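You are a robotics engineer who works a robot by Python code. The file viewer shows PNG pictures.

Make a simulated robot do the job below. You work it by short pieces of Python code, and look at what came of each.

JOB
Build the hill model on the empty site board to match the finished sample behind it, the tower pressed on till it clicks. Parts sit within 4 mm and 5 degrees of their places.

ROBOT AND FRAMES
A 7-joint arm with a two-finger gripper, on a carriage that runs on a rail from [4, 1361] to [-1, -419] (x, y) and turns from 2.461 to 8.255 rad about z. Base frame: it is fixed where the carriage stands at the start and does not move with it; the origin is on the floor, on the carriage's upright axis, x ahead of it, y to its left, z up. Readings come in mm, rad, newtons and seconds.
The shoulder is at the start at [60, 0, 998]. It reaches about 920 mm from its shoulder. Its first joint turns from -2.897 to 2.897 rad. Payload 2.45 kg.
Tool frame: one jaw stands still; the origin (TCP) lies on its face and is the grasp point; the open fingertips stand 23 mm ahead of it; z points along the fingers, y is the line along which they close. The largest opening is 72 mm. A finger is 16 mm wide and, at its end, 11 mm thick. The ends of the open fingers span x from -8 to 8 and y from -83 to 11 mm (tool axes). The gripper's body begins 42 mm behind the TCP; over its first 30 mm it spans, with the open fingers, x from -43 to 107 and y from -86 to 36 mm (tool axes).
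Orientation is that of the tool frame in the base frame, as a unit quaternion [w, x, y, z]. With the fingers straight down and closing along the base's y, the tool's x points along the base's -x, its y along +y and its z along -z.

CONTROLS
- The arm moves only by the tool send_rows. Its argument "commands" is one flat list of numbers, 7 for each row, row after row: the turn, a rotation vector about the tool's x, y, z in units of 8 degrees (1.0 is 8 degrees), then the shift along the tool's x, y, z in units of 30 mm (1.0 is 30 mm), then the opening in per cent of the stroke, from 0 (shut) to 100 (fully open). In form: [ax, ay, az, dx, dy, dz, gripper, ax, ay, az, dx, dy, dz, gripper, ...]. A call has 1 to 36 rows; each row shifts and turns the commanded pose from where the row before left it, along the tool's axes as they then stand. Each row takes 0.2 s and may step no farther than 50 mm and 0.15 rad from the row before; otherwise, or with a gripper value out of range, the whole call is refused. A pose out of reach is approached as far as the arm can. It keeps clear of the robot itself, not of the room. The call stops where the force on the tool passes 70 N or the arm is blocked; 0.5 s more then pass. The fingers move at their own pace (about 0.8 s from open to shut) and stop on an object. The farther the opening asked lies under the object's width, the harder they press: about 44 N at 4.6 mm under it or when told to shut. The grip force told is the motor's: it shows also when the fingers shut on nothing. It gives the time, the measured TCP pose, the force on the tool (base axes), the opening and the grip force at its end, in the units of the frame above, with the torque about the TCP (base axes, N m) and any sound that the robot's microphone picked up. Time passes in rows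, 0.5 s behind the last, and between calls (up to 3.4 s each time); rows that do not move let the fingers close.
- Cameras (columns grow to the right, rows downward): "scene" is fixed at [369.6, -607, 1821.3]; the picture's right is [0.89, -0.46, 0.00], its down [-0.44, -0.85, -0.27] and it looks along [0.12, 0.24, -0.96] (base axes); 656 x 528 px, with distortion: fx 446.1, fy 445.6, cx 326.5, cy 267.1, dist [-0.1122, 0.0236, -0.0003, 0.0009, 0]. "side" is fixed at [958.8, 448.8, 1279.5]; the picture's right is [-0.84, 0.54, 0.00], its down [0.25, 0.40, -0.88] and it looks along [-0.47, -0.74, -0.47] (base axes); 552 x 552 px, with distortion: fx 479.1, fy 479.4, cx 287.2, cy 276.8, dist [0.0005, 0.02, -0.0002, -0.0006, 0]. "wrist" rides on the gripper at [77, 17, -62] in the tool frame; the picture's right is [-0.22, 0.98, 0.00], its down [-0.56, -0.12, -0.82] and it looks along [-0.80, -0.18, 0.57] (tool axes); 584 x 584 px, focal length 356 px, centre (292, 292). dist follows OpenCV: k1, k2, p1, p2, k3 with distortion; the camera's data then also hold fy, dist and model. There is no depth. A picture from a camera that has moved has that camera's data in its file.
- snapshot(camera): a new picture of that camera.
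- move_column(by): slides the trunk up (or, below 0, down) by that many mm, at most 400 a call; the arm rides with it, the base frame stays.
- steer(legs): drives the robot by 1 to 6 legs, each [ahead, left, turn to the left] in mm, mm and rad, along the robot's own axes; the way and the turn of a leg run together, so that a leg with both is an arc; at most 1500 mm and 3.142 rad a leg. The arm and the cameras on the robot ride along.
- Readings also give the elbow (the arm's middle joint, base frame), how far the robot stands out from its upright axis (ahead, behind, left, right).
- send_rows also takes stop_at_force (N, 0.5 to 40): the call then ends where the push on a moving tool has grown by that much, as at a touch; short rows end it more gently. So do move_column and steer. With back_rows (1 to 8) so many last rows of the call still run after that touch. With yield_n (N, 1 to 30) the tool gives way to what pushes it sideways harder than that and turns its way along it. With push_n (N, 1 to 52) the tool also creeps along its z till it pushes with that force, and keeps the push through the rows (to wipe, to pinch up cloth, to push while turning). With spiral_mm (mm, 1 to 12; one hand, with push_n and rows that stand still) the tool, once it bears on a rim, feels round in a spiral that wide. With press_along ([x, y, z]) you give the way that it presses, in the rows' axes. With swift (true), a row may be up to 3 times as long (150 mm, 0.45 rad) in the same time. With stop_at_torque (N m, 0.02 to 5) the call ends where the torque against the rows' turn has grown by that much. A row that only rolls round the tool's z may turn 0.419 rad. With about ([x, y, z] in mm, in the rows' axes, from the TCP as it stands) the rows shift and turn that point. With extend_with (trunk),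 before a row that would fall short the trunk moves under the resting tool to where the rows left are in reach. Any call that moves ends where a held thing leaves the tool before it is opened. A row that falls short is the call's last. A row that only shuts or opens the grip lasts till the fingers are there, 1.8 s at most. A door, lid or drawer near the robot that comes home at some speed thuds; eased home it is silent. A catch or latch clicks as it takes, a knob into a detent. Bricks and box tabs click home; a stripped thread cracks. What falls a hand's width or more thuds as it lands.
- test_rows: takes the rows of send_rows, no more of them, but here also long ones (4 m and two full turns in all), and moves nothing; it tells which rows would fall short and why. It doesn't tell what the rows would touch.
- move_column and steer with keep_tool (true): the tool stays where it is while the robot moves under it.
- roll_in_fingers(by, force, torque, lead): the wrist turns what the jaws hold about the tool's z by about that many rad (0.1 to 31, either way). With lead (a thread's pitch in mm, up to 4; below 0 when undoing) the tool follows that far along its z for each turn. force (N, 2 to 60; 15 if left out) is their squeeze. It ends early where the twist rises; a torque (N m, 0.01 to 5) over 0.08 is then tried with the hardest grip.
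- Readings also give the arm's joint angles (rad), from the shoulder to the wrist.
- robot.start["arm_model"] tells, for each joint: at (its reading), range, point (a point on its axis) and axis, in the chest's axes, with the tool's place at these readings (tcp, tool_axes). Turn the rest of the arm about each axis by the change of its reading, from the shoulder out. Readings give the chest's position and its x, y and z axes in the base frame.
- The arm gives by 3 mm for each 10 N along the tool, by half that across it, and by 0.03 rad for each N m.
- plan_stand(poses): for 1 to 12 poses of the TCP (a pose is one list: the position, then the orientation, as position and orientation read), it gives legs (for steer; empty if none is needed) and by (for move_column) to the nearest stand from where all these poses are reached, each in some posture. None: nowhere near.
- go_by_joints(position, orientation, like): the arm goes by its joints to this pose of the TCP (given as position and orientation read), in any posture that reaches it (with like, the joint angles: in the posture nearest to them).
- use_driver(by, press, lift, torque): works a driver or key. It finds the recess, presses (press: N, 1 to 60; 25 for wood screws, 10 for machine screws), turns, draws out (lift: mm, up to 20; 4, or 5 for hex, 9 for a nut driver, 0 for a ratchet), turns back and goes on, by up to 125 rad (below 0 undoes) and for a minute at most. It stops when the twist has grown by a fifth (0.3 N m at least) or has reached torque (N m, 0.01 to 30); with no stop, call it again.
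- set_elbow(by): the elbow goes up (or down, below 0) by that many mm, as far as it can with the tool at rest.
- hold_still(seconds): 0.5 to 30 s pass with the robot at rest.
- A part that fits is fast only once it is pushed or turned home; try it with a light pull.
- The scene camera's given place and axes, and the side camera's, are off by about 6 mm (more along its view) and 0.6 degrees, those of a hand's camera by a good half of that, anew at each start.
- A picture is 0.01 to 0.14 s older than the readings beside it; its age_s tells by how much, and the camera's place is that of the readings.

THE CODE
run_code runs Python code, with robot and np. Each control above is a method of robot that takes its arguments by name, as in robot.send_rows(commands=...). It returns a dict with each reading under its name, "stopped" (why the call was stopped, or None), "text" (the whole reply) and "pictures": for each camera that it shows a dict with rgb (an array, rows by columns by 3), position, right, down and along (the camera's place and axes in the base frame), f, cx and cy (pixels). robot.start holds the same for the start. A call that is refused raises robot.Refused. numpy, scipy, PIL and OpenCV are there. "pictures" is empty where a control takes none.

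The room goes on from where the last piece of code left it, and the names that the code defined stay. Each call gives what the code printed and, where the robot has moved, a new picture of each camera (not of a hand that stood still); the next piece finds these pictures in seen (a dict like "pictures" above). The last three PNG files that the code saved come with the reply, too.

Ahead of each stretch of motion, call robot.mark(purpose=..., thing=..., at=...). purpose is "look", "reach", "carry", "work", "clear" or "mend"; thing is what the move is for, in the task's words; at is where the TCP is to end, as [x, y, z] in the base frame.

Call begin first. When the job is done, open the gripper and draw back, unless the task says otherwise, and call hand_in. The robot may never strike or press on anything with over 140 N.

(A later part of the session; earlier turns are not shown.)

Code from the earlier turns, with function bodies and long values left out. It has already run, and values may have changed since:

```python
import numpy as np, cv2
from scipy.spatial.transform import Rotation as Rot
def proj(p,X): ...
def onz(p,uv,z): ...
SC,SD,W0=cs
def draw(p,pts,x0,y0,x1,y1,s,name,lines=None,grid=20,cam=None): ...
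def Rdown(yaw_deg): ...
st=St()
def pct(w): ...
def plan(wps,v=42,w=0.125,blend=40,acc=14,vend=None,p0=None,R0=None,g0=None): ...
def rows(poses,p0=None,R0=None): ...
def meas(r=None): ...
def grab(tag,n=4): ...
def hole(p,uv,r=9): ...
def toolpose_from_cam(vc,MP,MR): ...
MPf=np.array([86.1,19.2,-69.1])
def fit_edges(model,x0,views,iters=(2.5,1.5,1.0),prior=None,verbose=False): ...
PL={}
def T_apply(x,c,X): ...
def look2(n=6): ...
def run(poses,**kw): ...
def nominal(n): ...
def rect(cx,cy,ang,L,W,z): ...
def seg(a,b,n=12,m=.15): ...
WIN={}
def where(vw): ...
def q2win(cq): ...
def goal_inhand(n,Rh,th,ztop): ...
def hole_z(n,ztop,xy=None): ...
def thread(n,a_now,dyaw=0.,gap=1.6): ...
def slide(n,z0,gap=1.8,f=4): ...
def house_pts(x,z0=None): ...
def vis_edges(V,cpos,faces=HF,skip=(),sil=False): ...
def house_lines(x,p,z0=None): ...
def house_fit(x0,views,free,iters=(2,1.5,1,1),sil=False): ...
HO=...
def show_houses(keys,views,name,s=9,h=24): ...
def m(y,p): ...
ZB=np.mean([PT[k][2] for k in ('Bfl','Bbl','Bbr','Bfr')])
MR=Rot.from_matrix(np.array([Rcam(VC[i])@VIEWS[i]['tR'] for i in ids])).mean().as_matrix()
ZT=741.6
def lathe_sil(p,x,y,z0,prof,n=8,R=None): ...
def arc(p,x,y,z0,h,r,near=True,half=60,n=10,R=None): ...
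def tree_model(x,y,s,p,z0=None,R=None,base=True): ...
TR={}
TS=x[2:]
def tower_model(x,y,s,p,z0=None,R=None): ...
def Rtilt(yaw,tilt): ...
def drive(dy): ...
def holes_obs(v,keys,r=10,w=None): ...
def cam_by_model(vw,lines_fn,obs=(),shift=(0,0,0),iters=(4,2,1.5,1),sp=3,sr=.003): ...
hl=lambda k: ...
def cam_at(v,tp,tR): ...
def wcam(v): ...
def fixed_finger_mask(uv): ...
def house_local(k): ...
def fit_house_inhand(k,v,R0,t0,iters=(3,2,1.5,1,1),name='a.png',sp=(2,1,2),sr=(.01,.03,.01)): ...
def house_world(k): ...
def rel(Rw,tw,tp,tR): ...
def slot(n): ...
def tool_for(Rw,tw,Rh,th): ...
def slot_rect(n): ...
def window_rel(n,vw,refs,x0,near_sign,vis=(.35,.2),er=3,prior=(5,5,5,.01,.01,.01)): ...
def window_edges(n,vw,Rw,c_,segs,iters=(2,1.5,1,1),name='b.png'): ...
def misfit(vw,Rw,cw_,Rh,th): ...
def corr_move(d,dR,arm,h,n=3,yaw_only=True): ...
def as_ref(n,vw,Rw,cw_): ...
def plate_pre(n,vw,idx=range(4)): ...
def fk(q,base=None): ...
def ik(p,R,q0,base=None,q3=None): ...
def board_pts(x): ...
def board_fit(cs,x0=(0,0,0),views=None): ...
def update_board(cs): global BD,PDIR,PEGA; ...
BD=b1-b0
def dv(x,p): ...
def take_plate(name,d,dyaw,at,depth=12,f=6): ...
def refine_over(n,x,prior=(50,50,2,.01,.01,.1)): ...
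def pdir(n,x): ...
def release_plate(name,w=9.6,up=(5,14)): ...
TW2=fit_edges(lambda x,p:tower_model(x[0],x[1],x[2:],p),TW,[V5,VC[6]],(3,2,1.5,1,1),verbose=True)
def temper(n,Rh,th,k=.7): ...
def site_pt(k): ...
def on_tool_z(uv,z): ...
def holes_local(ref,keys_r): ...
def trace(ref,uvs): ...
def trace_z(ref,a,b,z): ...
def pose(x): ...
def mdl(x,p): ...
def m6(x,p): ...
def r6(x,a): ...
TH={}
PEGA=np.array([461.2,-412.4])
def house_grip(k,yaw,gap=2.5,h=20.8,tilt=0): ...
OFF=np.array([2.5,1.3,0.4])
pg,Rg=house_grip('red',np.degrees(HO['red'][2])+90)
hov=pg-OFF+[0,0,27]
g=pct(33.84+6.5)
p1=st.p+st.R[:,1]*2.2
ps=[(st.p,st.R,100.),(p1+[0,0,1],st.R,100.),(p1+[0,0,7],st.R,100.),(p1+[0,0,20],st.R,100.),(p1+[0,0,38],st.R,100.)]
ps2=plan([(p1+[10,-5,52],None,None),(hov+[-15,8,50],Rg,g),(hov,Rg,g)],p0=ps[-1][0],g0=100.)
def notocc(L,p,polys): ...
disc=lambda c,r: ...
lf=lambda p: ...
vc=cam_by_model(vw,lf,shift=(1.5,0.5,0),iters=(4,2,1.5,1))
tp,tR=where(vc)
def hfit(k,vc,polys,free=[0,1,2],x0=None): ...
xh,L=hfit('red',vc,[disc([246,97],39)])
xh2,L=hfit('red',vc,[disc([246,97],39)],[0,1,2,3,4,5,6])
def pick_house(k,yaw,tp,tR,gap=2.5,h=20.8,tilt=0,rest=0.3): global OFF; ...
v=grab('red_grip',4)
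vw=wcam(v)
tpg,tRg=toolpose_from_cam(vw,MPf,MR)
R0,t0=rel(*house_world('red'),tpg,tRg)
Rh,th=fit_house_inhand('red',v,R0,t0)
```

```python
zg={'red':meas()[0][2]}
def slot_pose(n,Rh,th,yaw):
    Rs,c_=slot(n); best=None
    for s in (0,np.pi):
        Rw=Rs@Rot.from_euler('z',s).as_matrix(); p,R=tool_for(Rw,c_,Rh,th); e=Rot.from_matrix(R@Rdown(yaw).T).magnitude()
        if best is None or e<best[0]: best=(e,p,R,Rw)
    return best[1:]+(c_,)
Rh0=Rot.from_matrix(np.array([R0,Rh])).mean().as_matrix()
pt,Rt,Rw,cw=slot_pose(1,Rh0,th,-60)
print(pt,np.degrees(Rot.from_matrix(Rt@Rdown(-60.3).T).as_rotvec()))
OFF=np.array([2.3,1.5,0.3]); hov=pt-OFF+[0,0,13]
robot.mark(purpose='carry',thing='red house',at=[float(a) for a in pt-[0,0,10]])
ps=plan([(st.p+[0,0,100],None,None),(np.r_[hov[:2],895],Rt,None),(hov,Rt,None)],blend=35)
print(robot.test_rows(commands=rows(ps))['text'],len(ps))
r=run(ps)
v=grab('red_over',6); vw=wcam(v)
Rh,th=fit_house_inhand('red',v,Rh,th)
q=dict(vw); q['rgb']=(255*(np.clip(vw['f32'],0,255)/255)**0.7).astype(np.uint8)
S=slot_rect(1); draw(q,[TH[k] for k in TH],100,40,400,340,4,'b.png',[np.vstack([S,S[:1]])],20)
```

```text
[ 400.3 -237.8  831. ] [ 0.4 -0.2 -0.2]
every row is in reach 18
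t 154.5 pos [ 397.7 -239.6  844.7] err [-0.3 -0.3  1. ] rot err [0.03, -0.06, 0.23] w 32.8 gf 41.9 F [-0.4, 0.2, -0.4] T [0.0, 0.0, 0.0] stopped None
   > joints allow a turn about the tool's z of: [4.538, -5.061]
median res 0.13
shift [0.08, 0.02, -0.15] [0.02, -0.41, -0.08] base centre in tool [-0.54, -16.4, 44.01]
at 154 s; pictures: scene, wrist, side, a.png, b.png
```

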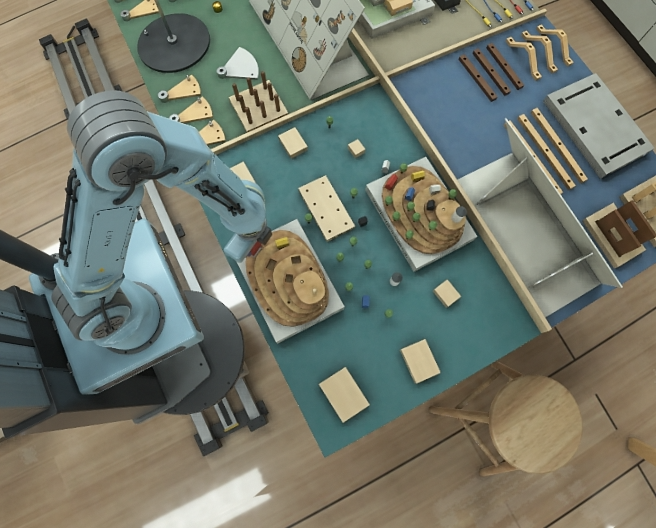

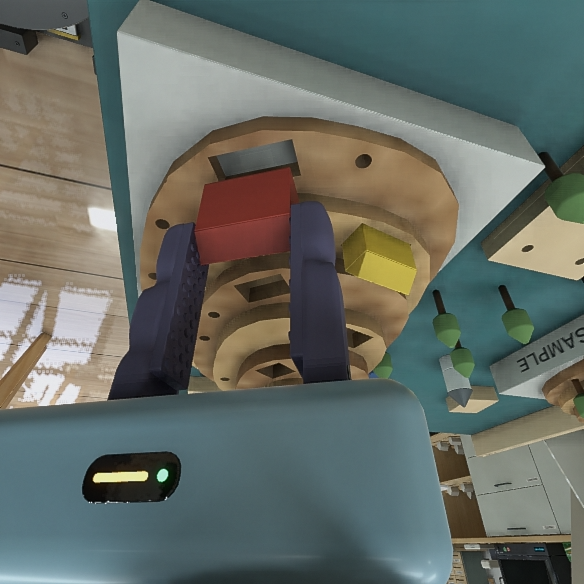

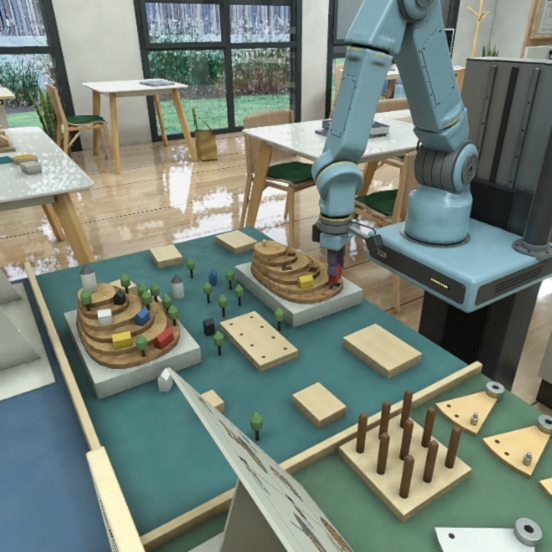

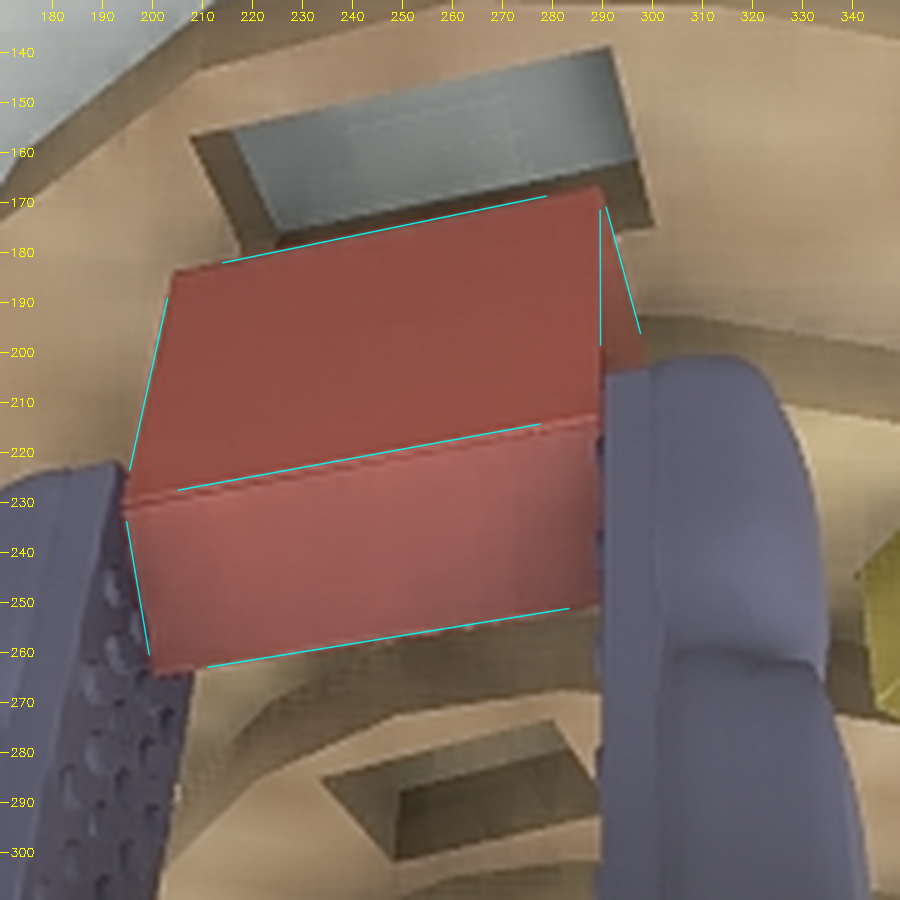

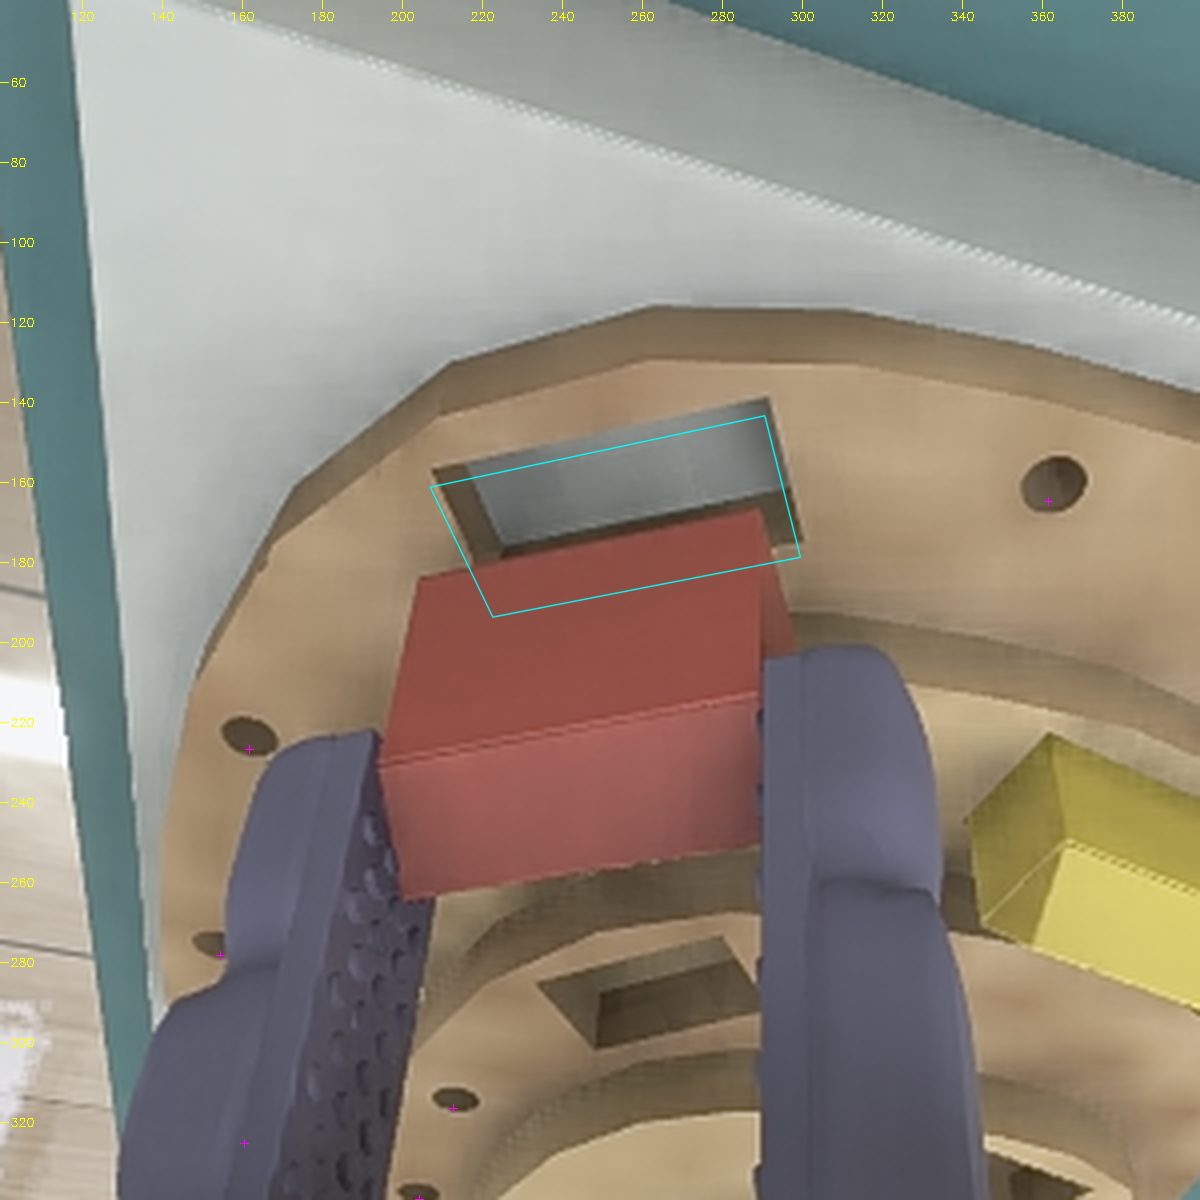

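```python
B=board_pts(BD); print(B)
obs=holes_obs(v,[TH[k] for k in ['P1t1','P1t2','P3t1']],12,vw)
for X,uv in obs: print(X,uv,proj(vw,X)[0])
print(proj(vw,np.array(B)) if not isinstance(B,dict) else {k:proj(vw,b) for k,b in B.items()})
```

```text
[[ 332.2 -216.2  776.5]
 [ 512.2 -216.   776.5]
 [ 511.9 -466.   776.5]
 [ 332.5 -465.8  776.5]]
miss [ 349.6 -290.9  786.5]
[ 428.1 -231.1  786.5] [363.  160.7] [361.5 164.8]
[ 381.9 -335.   806.5] [213.6 314.4] [212.8 316.7]
[[114.1  37. ]
 [543.3 169.7]
 [333.  376. ]
 [142.8 354.1]]
at 154 s; pictures: none, as the robot has not moved
```

```python
obs=holes_obs(v,[TH['P1t1']],13,vw)+[(TH['P1t2'],hole(v,(162,223.5),9)),(TH['P3t1'],hole(v,(213.6,314.4),9)),(TH['P3t2'],hole(v,(204,337.5),7))]
obs=[o for o in obs if o[1] is not None]; print([o[1] for o in obs])
B=board_pts(BD)
def blines(p):
    return [seg(B[0],B[1],20,.05),seg(B[0],B[0]+(B[3]-B[0])*.25,10,.05),seg(B[1],B[1]+(B[2]-B[1])*.15,8,.05),seg(np.r_[B[0][:2],ZT],np.r_[B[1][:2],ZT],20,.05)]
vc=cam_by_model(vw,blines,obs,shift=(0.5,-1.5,0.5),iters=(4,2,1.5,1))
tp,tR=where(vc); print('reading',v['tp'],'base z by reading',v['tp'][2]-(zg['red']-ZT),'by camera',(tp+tR@th)[2])
print([ (proj(vc,X)[0]-uv).round(2).tolist() for X,uv in obs])
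segs=[((-1,1),(1,1)),((1,1),(1,-1)),((-1,1),(-1,0.1))]
Rs,cs=slot(1)
Rw2,cw2=window_edges(1,vc,Rs,cs,segs)
Rw2m=Rw2 if (Rw2[:,0]@Rw[:,0])>0 else Rw2@np.diag([-1,-1,1.])
d,dR,arm=misfit(vc,Rw2m,cw2,Rh,th)
```

```text
[array([363. , 160.7]), array([213.6, 314.4]), array([204.3, 337.8])]
cam shift [ 0.7 -4.1  3.2] [1.14, 0.38, 0.01] med res 0.25
TCP seen [ 400.5 -240.8  845.9] minus cmd [ 2.5 -1.5  2.2] rot [1.15, 0.35, 0.12]
reading [ 397.7 -239.6  844.7] base z by reading 801.6 by camera 801.7345842585338
[[-0.01, -1.09], [-0.59, 1.05], [-0.02, 1.58]]
median res 0.27
edge correction [-0.35, -0.34] 0.2
slot minus house base [-0.16, 1.67, -14.99] in slot axes [-0.7, -1.53, -14.99] turn [-0.6, -0.18, -0.01]
at 154 s; pictures: b.png
```

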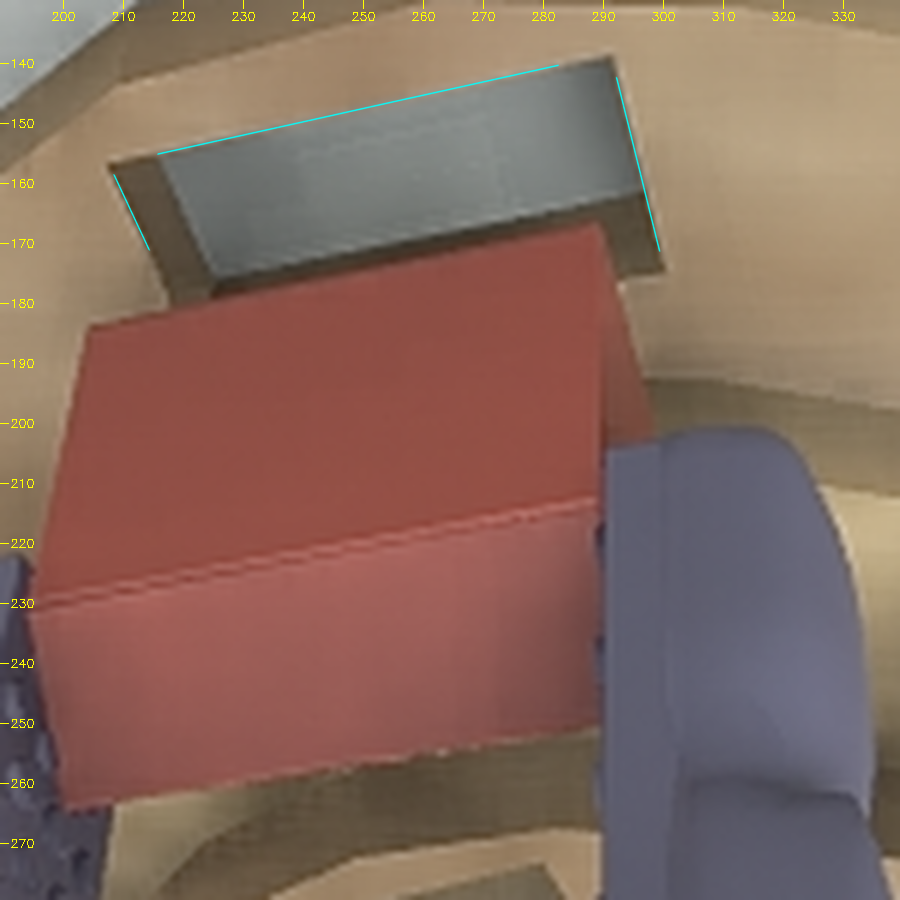

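```python
dRz=Rot.from_euler('z',Rot.from_matrix(dR).as_rotvec()[2]).as_matrix()
ps=corr_move(d,dRz,arm,2.5,n=3)
p_before=st.p.copy(); tp_before=v['tp'].copy()
r=run(ps,stop_at_force=3)
v2=grab('red_over2',6); print('moved cmd',st.p-p_before,'read',v2['tp']-tp_before)
vw2=dict(v2); 
for k_ in ('right','down','along'): vw2[k_]=vc[k_]
vw2['position']=vc['position']+v2['tp']-tp_before
obs2=holes_obs(v2,[TH['P1t1']],13,vw2)+holes_obs(v2,[TH['P3t1']],9,vw2)
print([ (proj(vw2,X)[0]-uv).round(2).tolist() for X,uv in obs2])
q=dict(vw2); q['rgb']=(255*(np.clip(v2['f32'],0,255)/255)**0.7).astype(np.uint8)
S=rect(cw2[0],cw2[1],np.arctan2(Rw2[1,0],Rw2[0,0]),WIN[1][3],WIN[1][4],cw2[2])
draw(q,[],190,140,320,230,9,'b.png',[np.vstack([S,S[:1]])],10)
```

```text
t 155.4 pos [ 397.5 -238.4  831.2] err [-0.4 -0.7 -0. ] rot err [0.03, -0.06, 0.24] w 32.8 gf 41.9 F [-0.5, 0.4, 0.5] T [0.0, 0.0, -0.03] stopped None
   > joints allow a turn about the tool's z of: [4.538, -5.236]
moved cmd [ -0.2   1.7 -12.5] read [ -0.2   1.2 -13.5]
[[1.92, -2.32], [0.25, 1.0]]
at 155 s; pictures: scene, wrist, side, b.png
```

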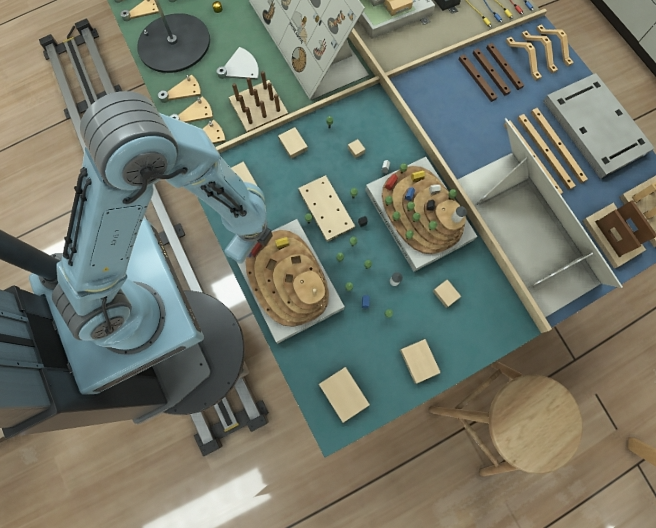

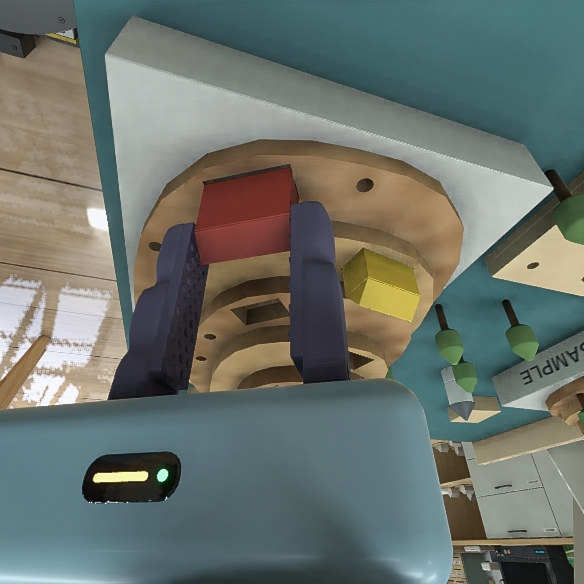

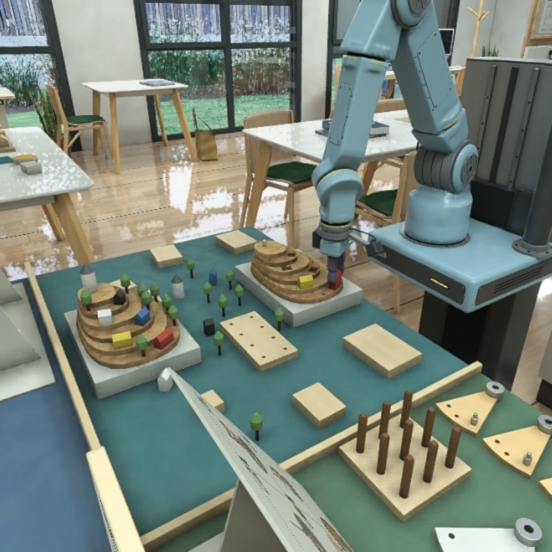

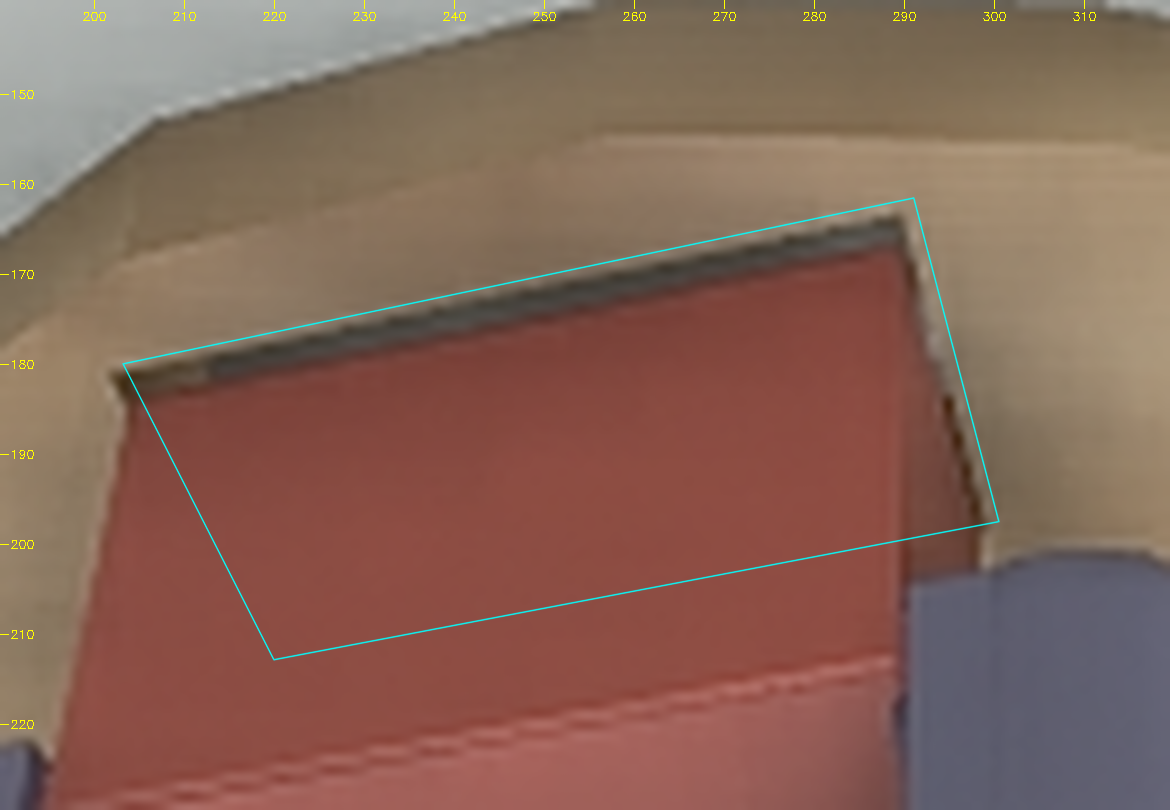

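```python
def lower(dz,dxy=(0,0),f=3,step=2.5):
    p=st.p+st.R[:,0]*dxy[0]+st.R[:,1]*dxy[1]; p[2]=st.p[2]; k=int(np.ceil(dz/step))
    ps=[(p-[0,0,z],st.R,st.g) for z in np.r_[min(.5,dz),np.linspace(0,dz,k+1)[1:]]]
    return run(ps,stop_at_force=f)
r=lower(11.6,(0,-0.3))
print('base z by reading',meas()[0][2]-(zg['red']-ZT))
```

```text
t 157.4 pos [ 398.7 -238.2  821. ] err [ 1.1 -0.4  0. ] rot err [0.03, -0.06, 0.24] w 32.8 gf 42.1 F [0.4, 0.7, -0.8] T [0.01, -0.01, -0.01] stopped stopped in row 6: the force on the tool changed by as much as was asked; the commanded pose now lies on the row's line, as far along as the tool got
   > joints allow a turn about the tool's z of: [3.491, -5.236]
   > stopped in row 6: the force on the tool changed by as much as was asked; the commanded pose now lies on the row's line, as far along as the tool got
base z by reading 777.9
at 157 s; pictures: scene, wrist, side
```

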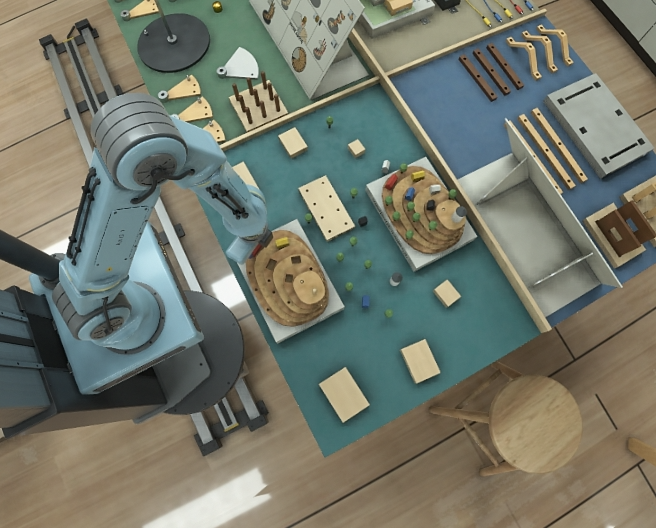

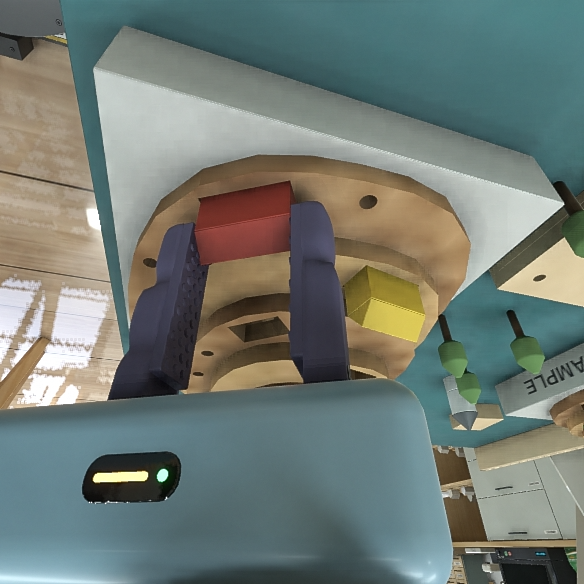

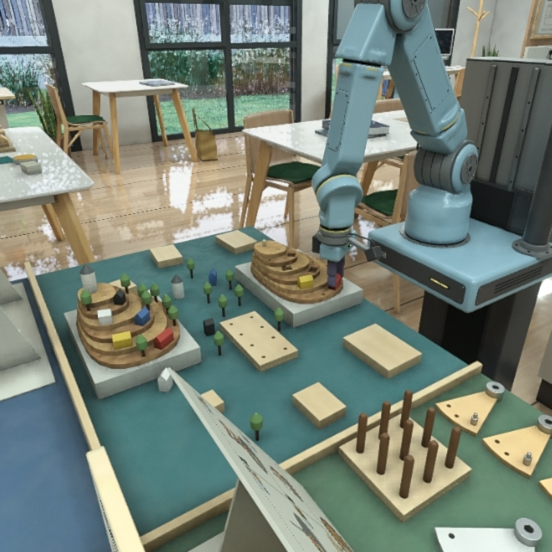

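```python
yawb=np.degrees(HO['blue'][2])-90
OFFb=np.array([3.2,1.5,0.5])
pg,Rg=house_grip('blue',yawb,2.5,21.5,15)
hov=pg-OFFb+[0,0,27]; g=pct(24.5+6.5)
def release(w,side=2.0,up=(1,7,20)):
    p1=st.p+st.R[:,1]*side; g=pct(w)
    return [(st.p,st.R,g)]+[(p1+[0,0,z],st.R,g) for z in up]
ps=release(33.84+6)
ps2=plan([(ps[-1][0]+[0,0,50],None,None),(hov+[-12,25,65],Rg,g),(hov,Rg,g)],p0=ps[-1][0],g0=ps[-1][2],blend=35)
print(robot.test_rows(commands=rows(ps+ps2))['text'],len(ps2))
R0,t0=rel(*house_world('blue'),pg-Rg[:,1]*2.5,Rg); pt,Rt,Rw,cw=slot_pose(3,R0,t0,-51); print(pt)
print(robot.test_rows(commands=rows([(pg-OFFb,Rg,g),(pt+[0,0,50],Rt,g),(pt-[0,0,10],Rt,g)]))['text'])
def hand_pts(p,R,w=40):
    X=[[x,y,-42] for x in np.linspace(-43,107,11) for y in np.linspace(-86,36,9)]+[[x,y,23] for x in (-8,8) for y in (11,0,-w,-w-11)]
    return np.array(X)@R.T+p
def hill_clear(X):
    out=1e9
    Q=np.array(X)
    d=np.linalg.norm(Q[:,:2]-PEGA,axis=1); m=d<15
    if m.any(): out=min(out,(Q[m,2]-850.5).min())
    for n in range(1,7):
        O=OUT[n]; m=np.array([cv2.pointPolygonTest(O,(float(a),float(b)),True)>-8 for a,b in Q[:,:2]])
        if m.any(): out=min(out,(Q[m,2]-ZB-10*n).min())
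    return out
OUT={}
for n in range(1,7):
    Y=T_apply(nominal(n),PL[n]['a'],PL[n]['X'][PL[n]['mask']])[:,:2].astype(np.float32); OUT[n]=cv2.convexHull(Y); print(n,Y.min(0),Y.max(0))
print([round(hill_clear(hand_pts(p+OFFb,R)),0) for p,R,g_ in ps2], hill_clear(hand_pts(pg,Rg)))
```

```text
every row is in reach 12
[ 417.  -299.8  850.5]
every row is in reach
1 [ 340.1 -463. ] [ 503.  -222.1]
2 [ 357.5 -452.8] [ 498.5 -254.6]
3 [ 371.2 -447.1] [ 496.  -281.4]
4 [ 389.2 -449.7] [ 490.7 -307.8]
5 [ 404.2 -439.6] [ 488.3 -336.9]
6 [ 422.4 -438.4] [ 482.9 -367.1]
[np.float64(41.0), np.float64(64.0), np.float64(70.0), np.float64(49.0), np.float64(36.0), np.float64(24.0), np.float64(11.0), np.float64(84.0), np.float64(87.0), np.float64(74.0), np.float64(83.0), np.float64(84.0)] 57.0372362894459
at 157 s; pictures: scene, wrist, side
```

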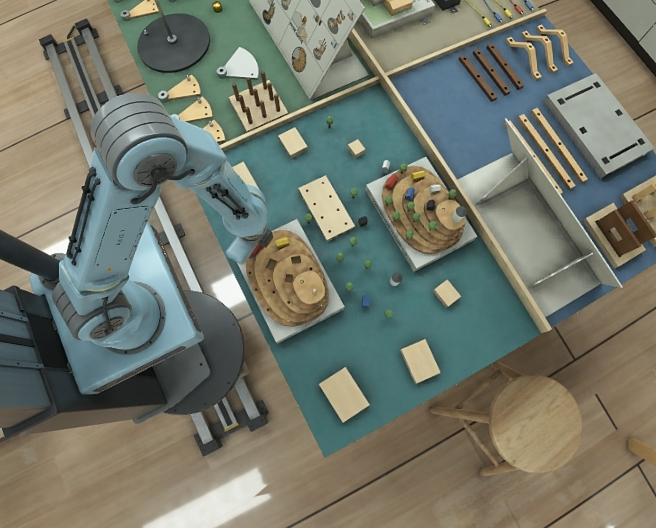

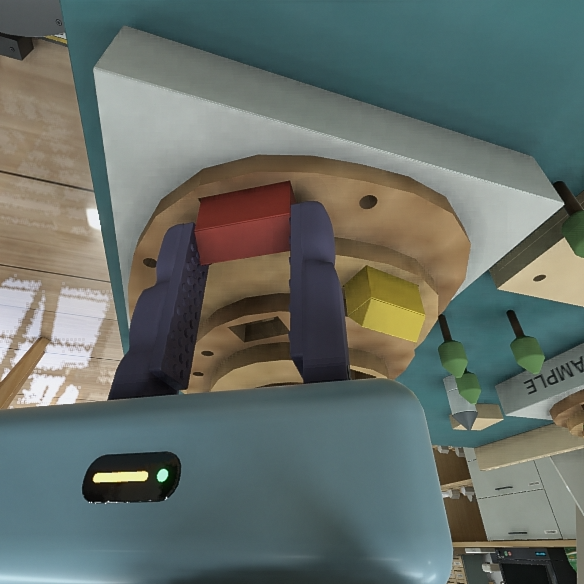

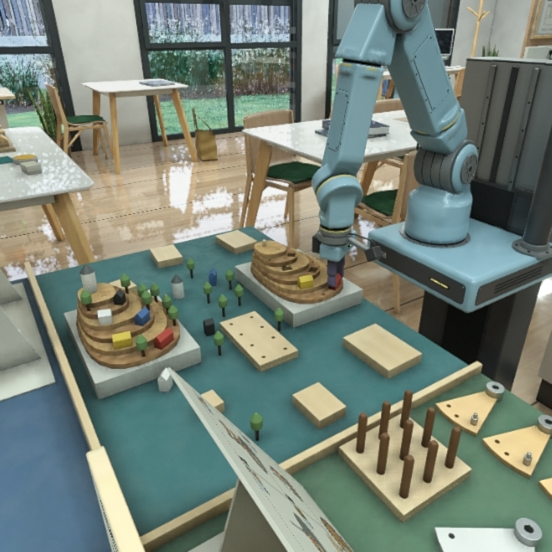

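```python
ps2=plan([(ps[-1][0]+[0,0,58],None,None),(hov+[-6,15,80],Rg,g),(hov,Rg,g)],p0=ps[-1][0],g0=ps[-1][2],blend=35)
print([round(hill_clear(hand_pts(p+OFFb,R))) for p,R,g_ in ps2])
robot.mark(purpose='clear',thing='red house',at=[float(a) for a in ps[-1][0]])
r=run(ps)
robot.mark(purpose='reach',thing='blue house',at=[float(a) for a in pg])
r=run(ps2); OFF=OFFb.copy()
v=grab('blue_hover',4); vw=wcam(v)
lf=lambda p:notocc(hl('blue')(p),p,[])+tree_model(*TR['t8'],TS,p)+tree_model(*TR['t7'],TS,p)
draw(vw,[],100,0,460,360,3,'a.png',lf(vw),20)
```

```text
[41, 63, 76, 68, 47, 36, 21, 77, 105, 107, 95, 83, 84]
t 159.1 pos [ 400.8 -238.3  841. ] err [ 1.5 -1.5 -0. ] rot err [0.13, -0.12, 0.24] w 40.3 gf 0.0 F [-0.2, -0.5, 0.0] T [0.03, 0.0, -0.01] stopped None
   > joints allow a turn about the tool's z of: [4.538, -5.061]
t 162.1 pos [ 576.4 -470.   810.2] err [ 1.6 -1.8 -1.6] rot err [0.13, 0.11, 0.31] w 31.2 gf 0.1 F [-0.9, -0.1, 0.1] T [0.05, -0.04, 0.0] stopped None
   > joints allow a turn about the tool's z of: [4.887, -3.316]
   > heard: thud
at 162 s; pictures: scene, wrist, side, a.png
```

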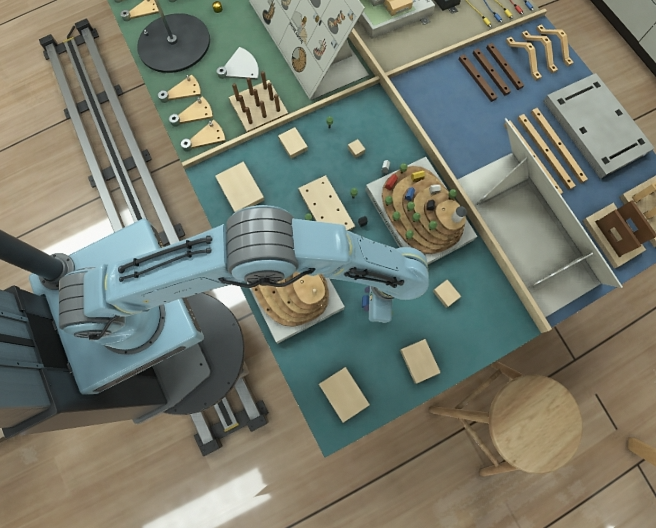

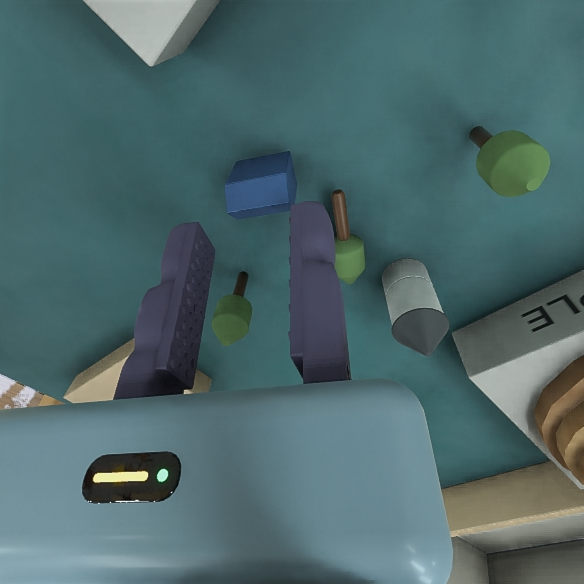

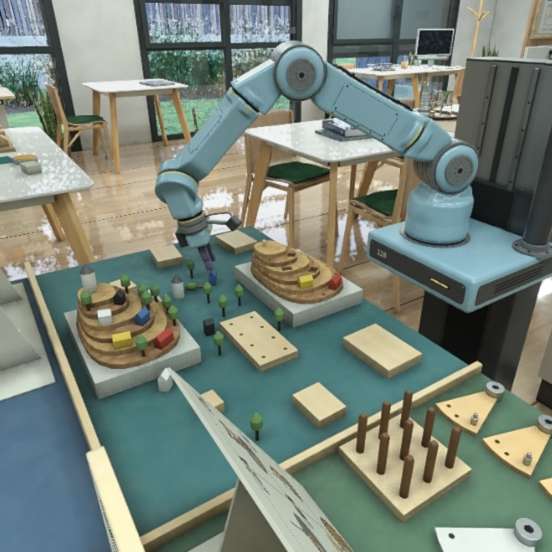

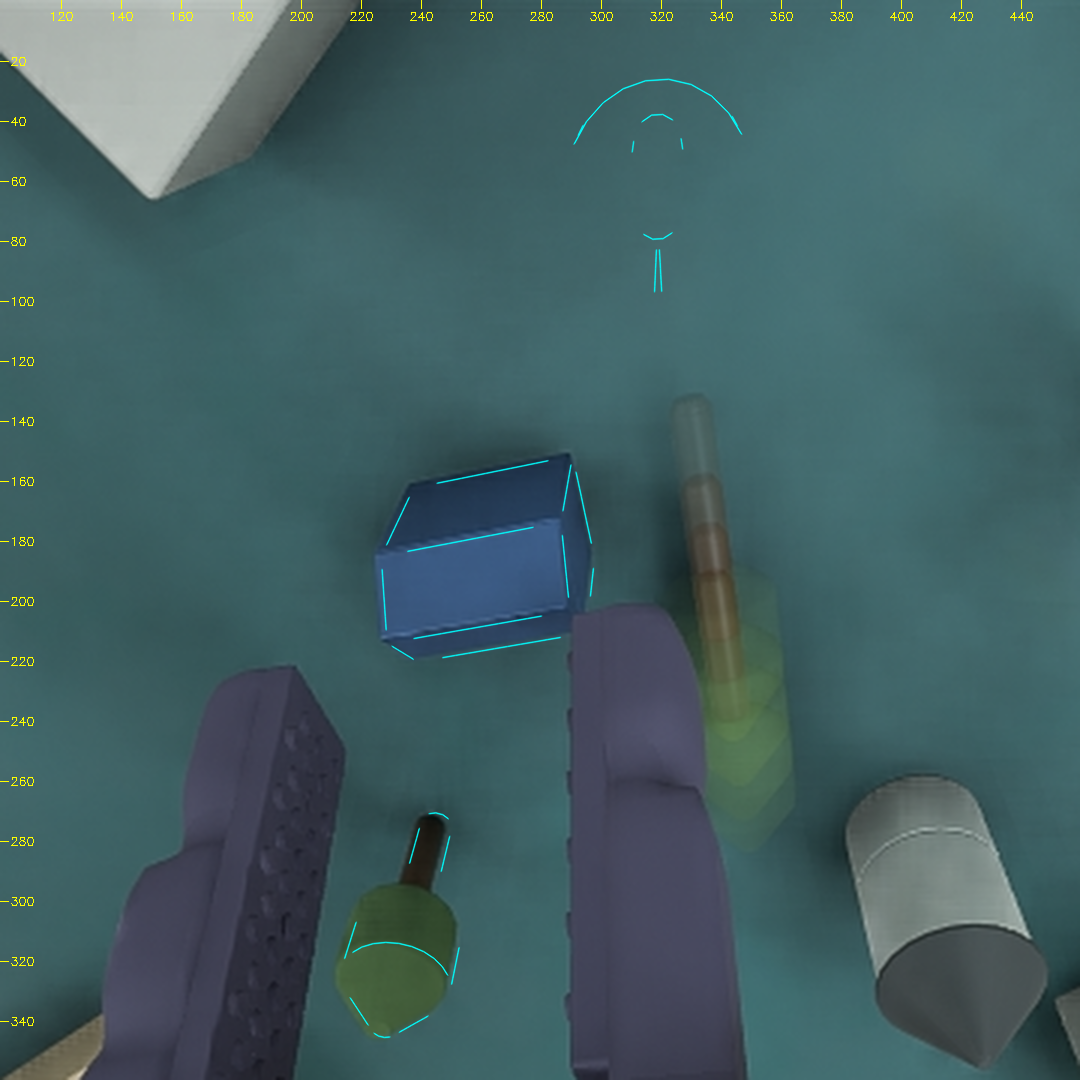

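```python
print(st.last['text'])
v=grab('blue_hover2',2); vw=wcam(v)
sc,sd=look2(4)
draw(sd,[np.r_[TR[k],ZT] for k in TR],150,220,330,360,6,'a.png',[],20)
draw(SD,[np.r_[TR[k],ZT] for k in TR],150,220,330,360,6,'b.png',[],20)
draw(vw,[np.r_[TR[k],ZT] for k in TR],0,0,584,400,2,'c.png',[],50)
```

```text
time_s: 162.1
position: [576.4, -470.0, 810.2]
orientation: [-0.127, 0.267, 0.955, 0.036]
contact_force: [-0.9, -0.1, 0.1]
torque: [0.05, -0.04, 0.0]
width: 31.2
grasp_force: 0.1
joint angles: [0.337, 0.96, -0.072, 1.442, -0.202, 1.183, -0.244]
elbow: [390.8, -390.0, 1196.8]
joints allow a turn about the tool's z of: [4.887, -3.316]
trunk travel left (down, up): [-480.0, 110.0]
robot x, y, heading: [-0.8, -269.2, -0.004]
stands out: [686.0, 228.0, 1842.0, 359.0]
chest position: [-0.4, -271.6, 996.9]
chest axes: [[1.0, -0.0015, 0.0001], [0.0015, 1.0, 0.0001], [-0.0001, -0.0001, 1.0]]
heard: thud
at 162 s; pictures: a.png, b.png, c.png
```

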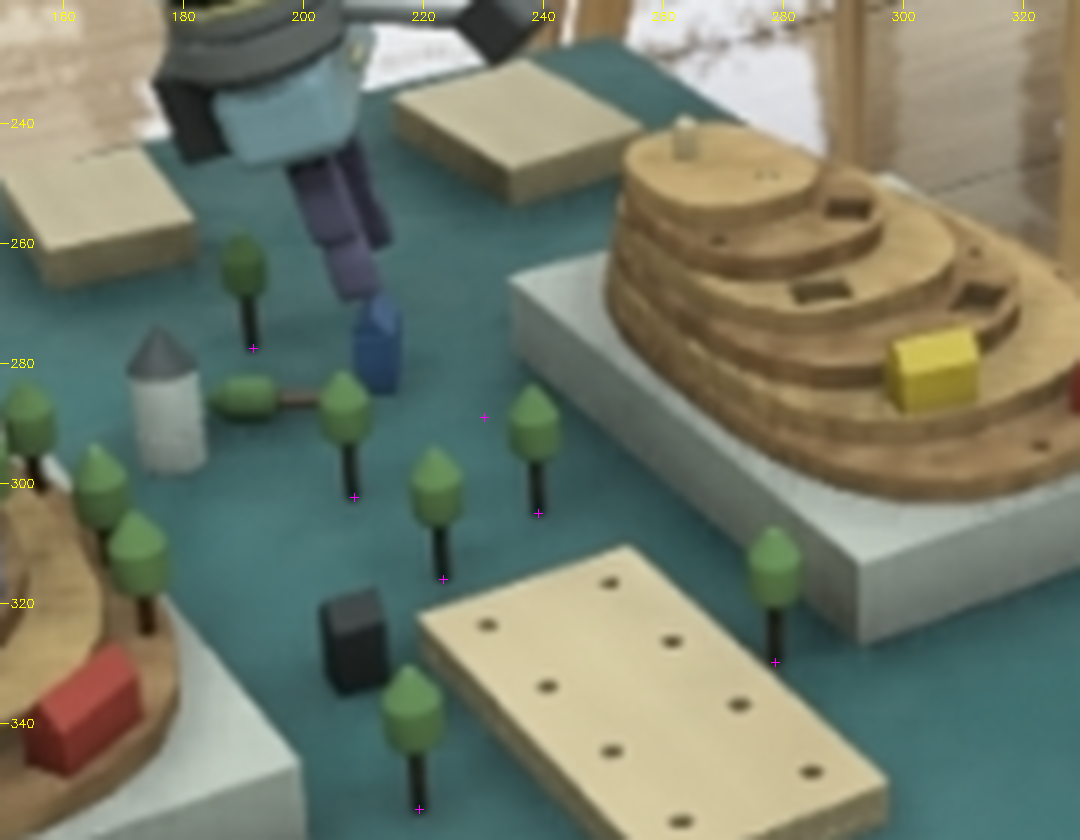

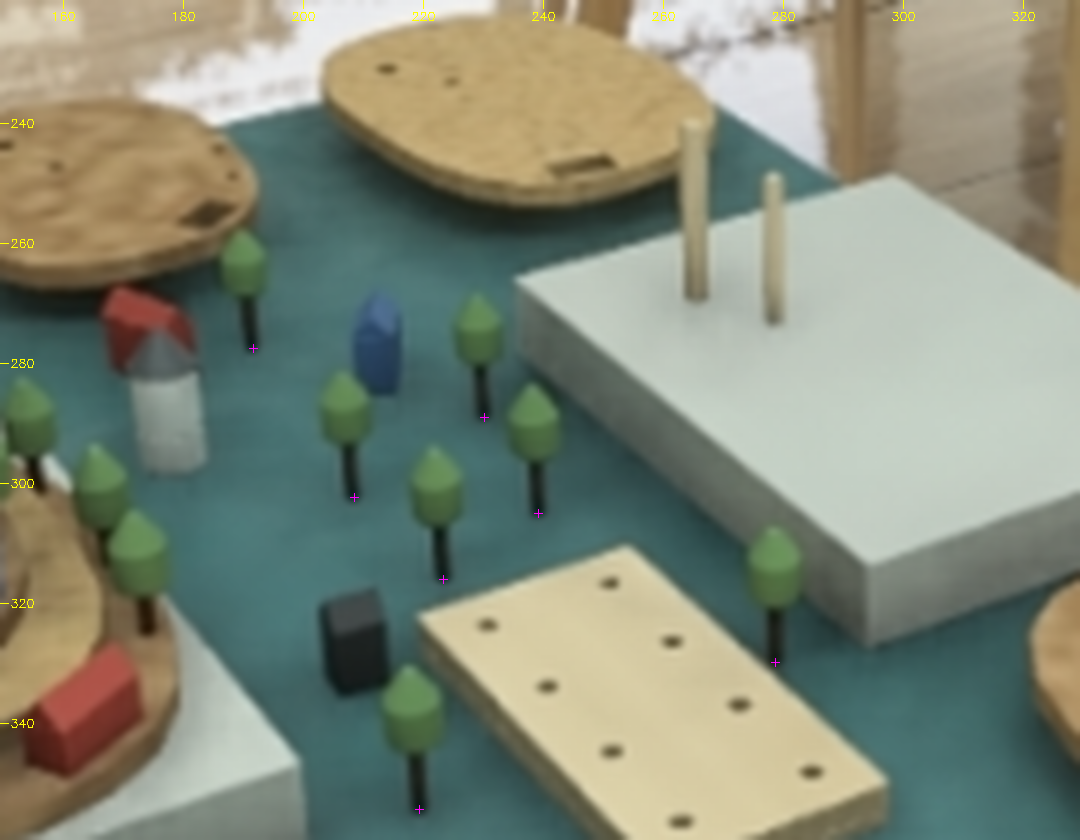

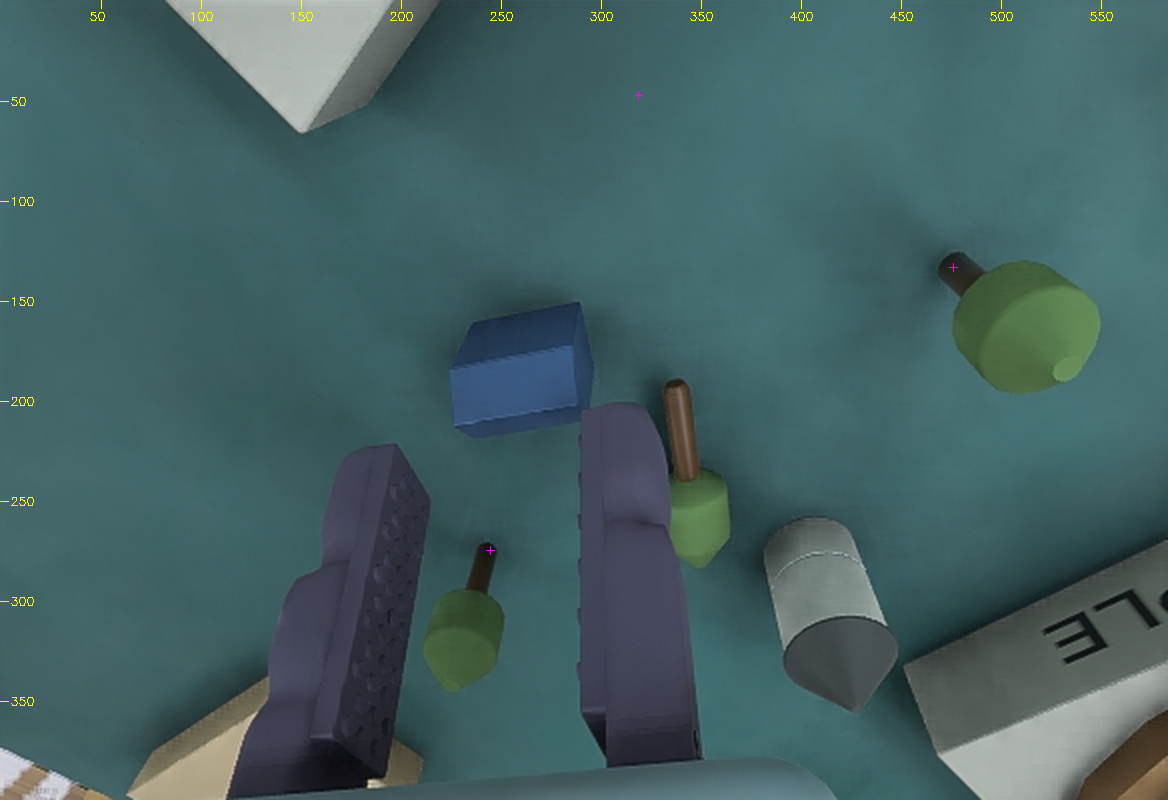

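```python
for p,R,g_ in ps2: print(np.round(p+R[:,2]*23,0), end=' ')
print()
v=grab('blue_hover3',5); vw=wcam(v)
lf=lambda p:notocc(hl('blue')(p),p,[])+tree_model(*TR['t8'],TS,p)+tree_model(*TR['t6'],TS,p)+tower_model(TW2[0],TW2[1],TW2[2:],p)
vc=cam_by_model(vw,lf,shift=(0,0,0),iters=(4,2,1.5,1))
tp,tR=where(vc)
xh,L=hfit('blue',vc,[])
base7=onz(vc,np.array([[338,189.5]]),ZT+8.8); tip7=onz(vc,np.array([[349.5,282]]),ZT+8.8); print(base7,tip7,np.linalg.norm(tip7-base7))
draw(vc,[],200,110,560,370,3,'a.png',lf(vc)+L,20)
```

```text
[ 399. -237.  827.] [ 399. -237.  850.] [ 407. -247.  872.] [ 429. -275.  875.] [ 453. -306.  874.] [ 477. -337.  873.] [ 501. -368.  872.] [ 524. -399.  871.] [ 548. -429.  870.] [ 563. -451.  853.] [ 567. -459.  821.] [ 569. -463.  799.] [ 570. -465.  790.] 
cam shift [ 1.3 -0.9 -0.4] [0.2, 0.26, 0.24] med res 0.31
TCP seen [ 579.5 -468.1  810.6] minus cmd [ 4.7  0.1 -1.2] rot [0.26, 0.32, 0.39]
median res 0.23
[565.16, -476.15] 58.0 [24.5, 15.9, 24.8, 34.1]
[ 589.7 -455.   750.4] [ 633.8 -482.8  750.4] 52.16963670058765
at 162 s; pictures: a.png
```

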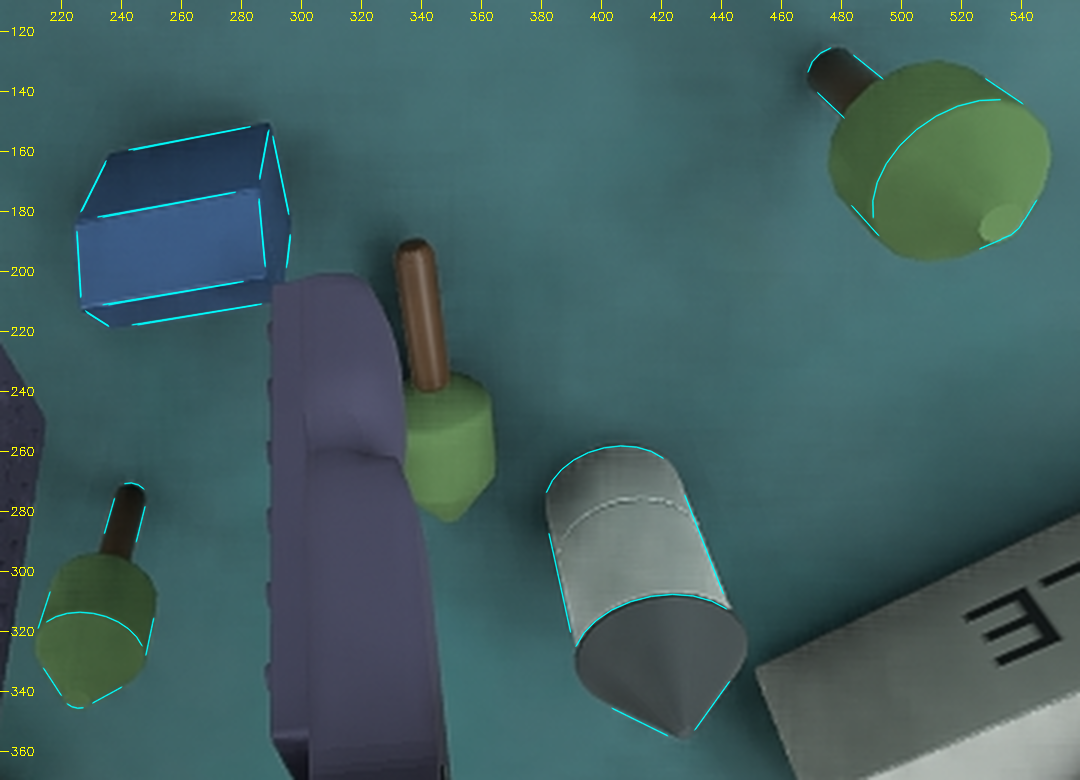

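```python
LY7=(base7[0].copy() if base7.ndim>1 else base7.copy(), tip7[0].copy() if tip7.ndim>1 else tip7.copy())
HO['blue'][:3]=list(xh[:3])
robot.mark(purpose='reach',thing='blue house',at=[float(a) for a in pg])
tp_=tp+[0,0,0.9]   # the reading sags by about 1 mm after a fast descent
r=pick_house('blue',np.degrees(HO['blue'][2])-90,tp_,tR,h=21.5,tilt=15)
v=grab('blue_grip',5); vw=wcam(v); zg['blue']=v['tp'][2]
lf2=lambda p:tree_model(*TR['t8'],TS,p)+tree_model(*TR['t6'],TS,p)+tower_model(TW2[0],TW2[1],TW2[2:],p)+notocc(hl('blue')(p),p,[])
vc=cam_by_model(vw,lf2,iters=(3,2,1.5,1)); tpg,tRg=where(vc)
R0,t0=rel(*house_world('blue'),tpg,tRg); print(t0)
Rh,th=fit_house_inhand('blue',v,R0,t0)
```

```text
t 163.8 pos [ 575.3 -468.   785.3] err [ 2.  -1.1 -0.3] rot err [0.15, -0.22, 0.29] w 31.2 gf 0.0 F [-0.1, 0.0, 0.5] T [0.0, -0.03, 0.0] stopped None
   > joints allow a turn about the tool's z of: [4.887, -3.316]
t 165.3 pos [ 573.2 -469.5  786. ] err [ 1.  -0.7  0.4] rot err [0.15, -0.22, 0.29] w 23.7 gf 42.5 F [0.4, -0.6, 0.2] T [-0.02, -0.02, -0.01] stopped None
   > mean force: [0.35, 0.21, 0.17]
   > joints allow a turn about the tool's z of: [4.887, -3.316]
cam shift [-1.3 -0.2  0.1] [0.14, 0.14, 0.36] med res 0.42
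TCP seen [ 575.  -468.1  785.6] minus cmd [ 2.9  0.7 -0. ] rot [0.21, 0.03, 0.5]
[ -7.3 -12.1  43.6]
median res 0.18
shift [1.19, 0.73, -1.33] [0.29, -0.28, -0.03] base centre in tool [-6.21, -11.5, 42.23]
at 165 s; pictures: scene, wrist, side, a.png
```

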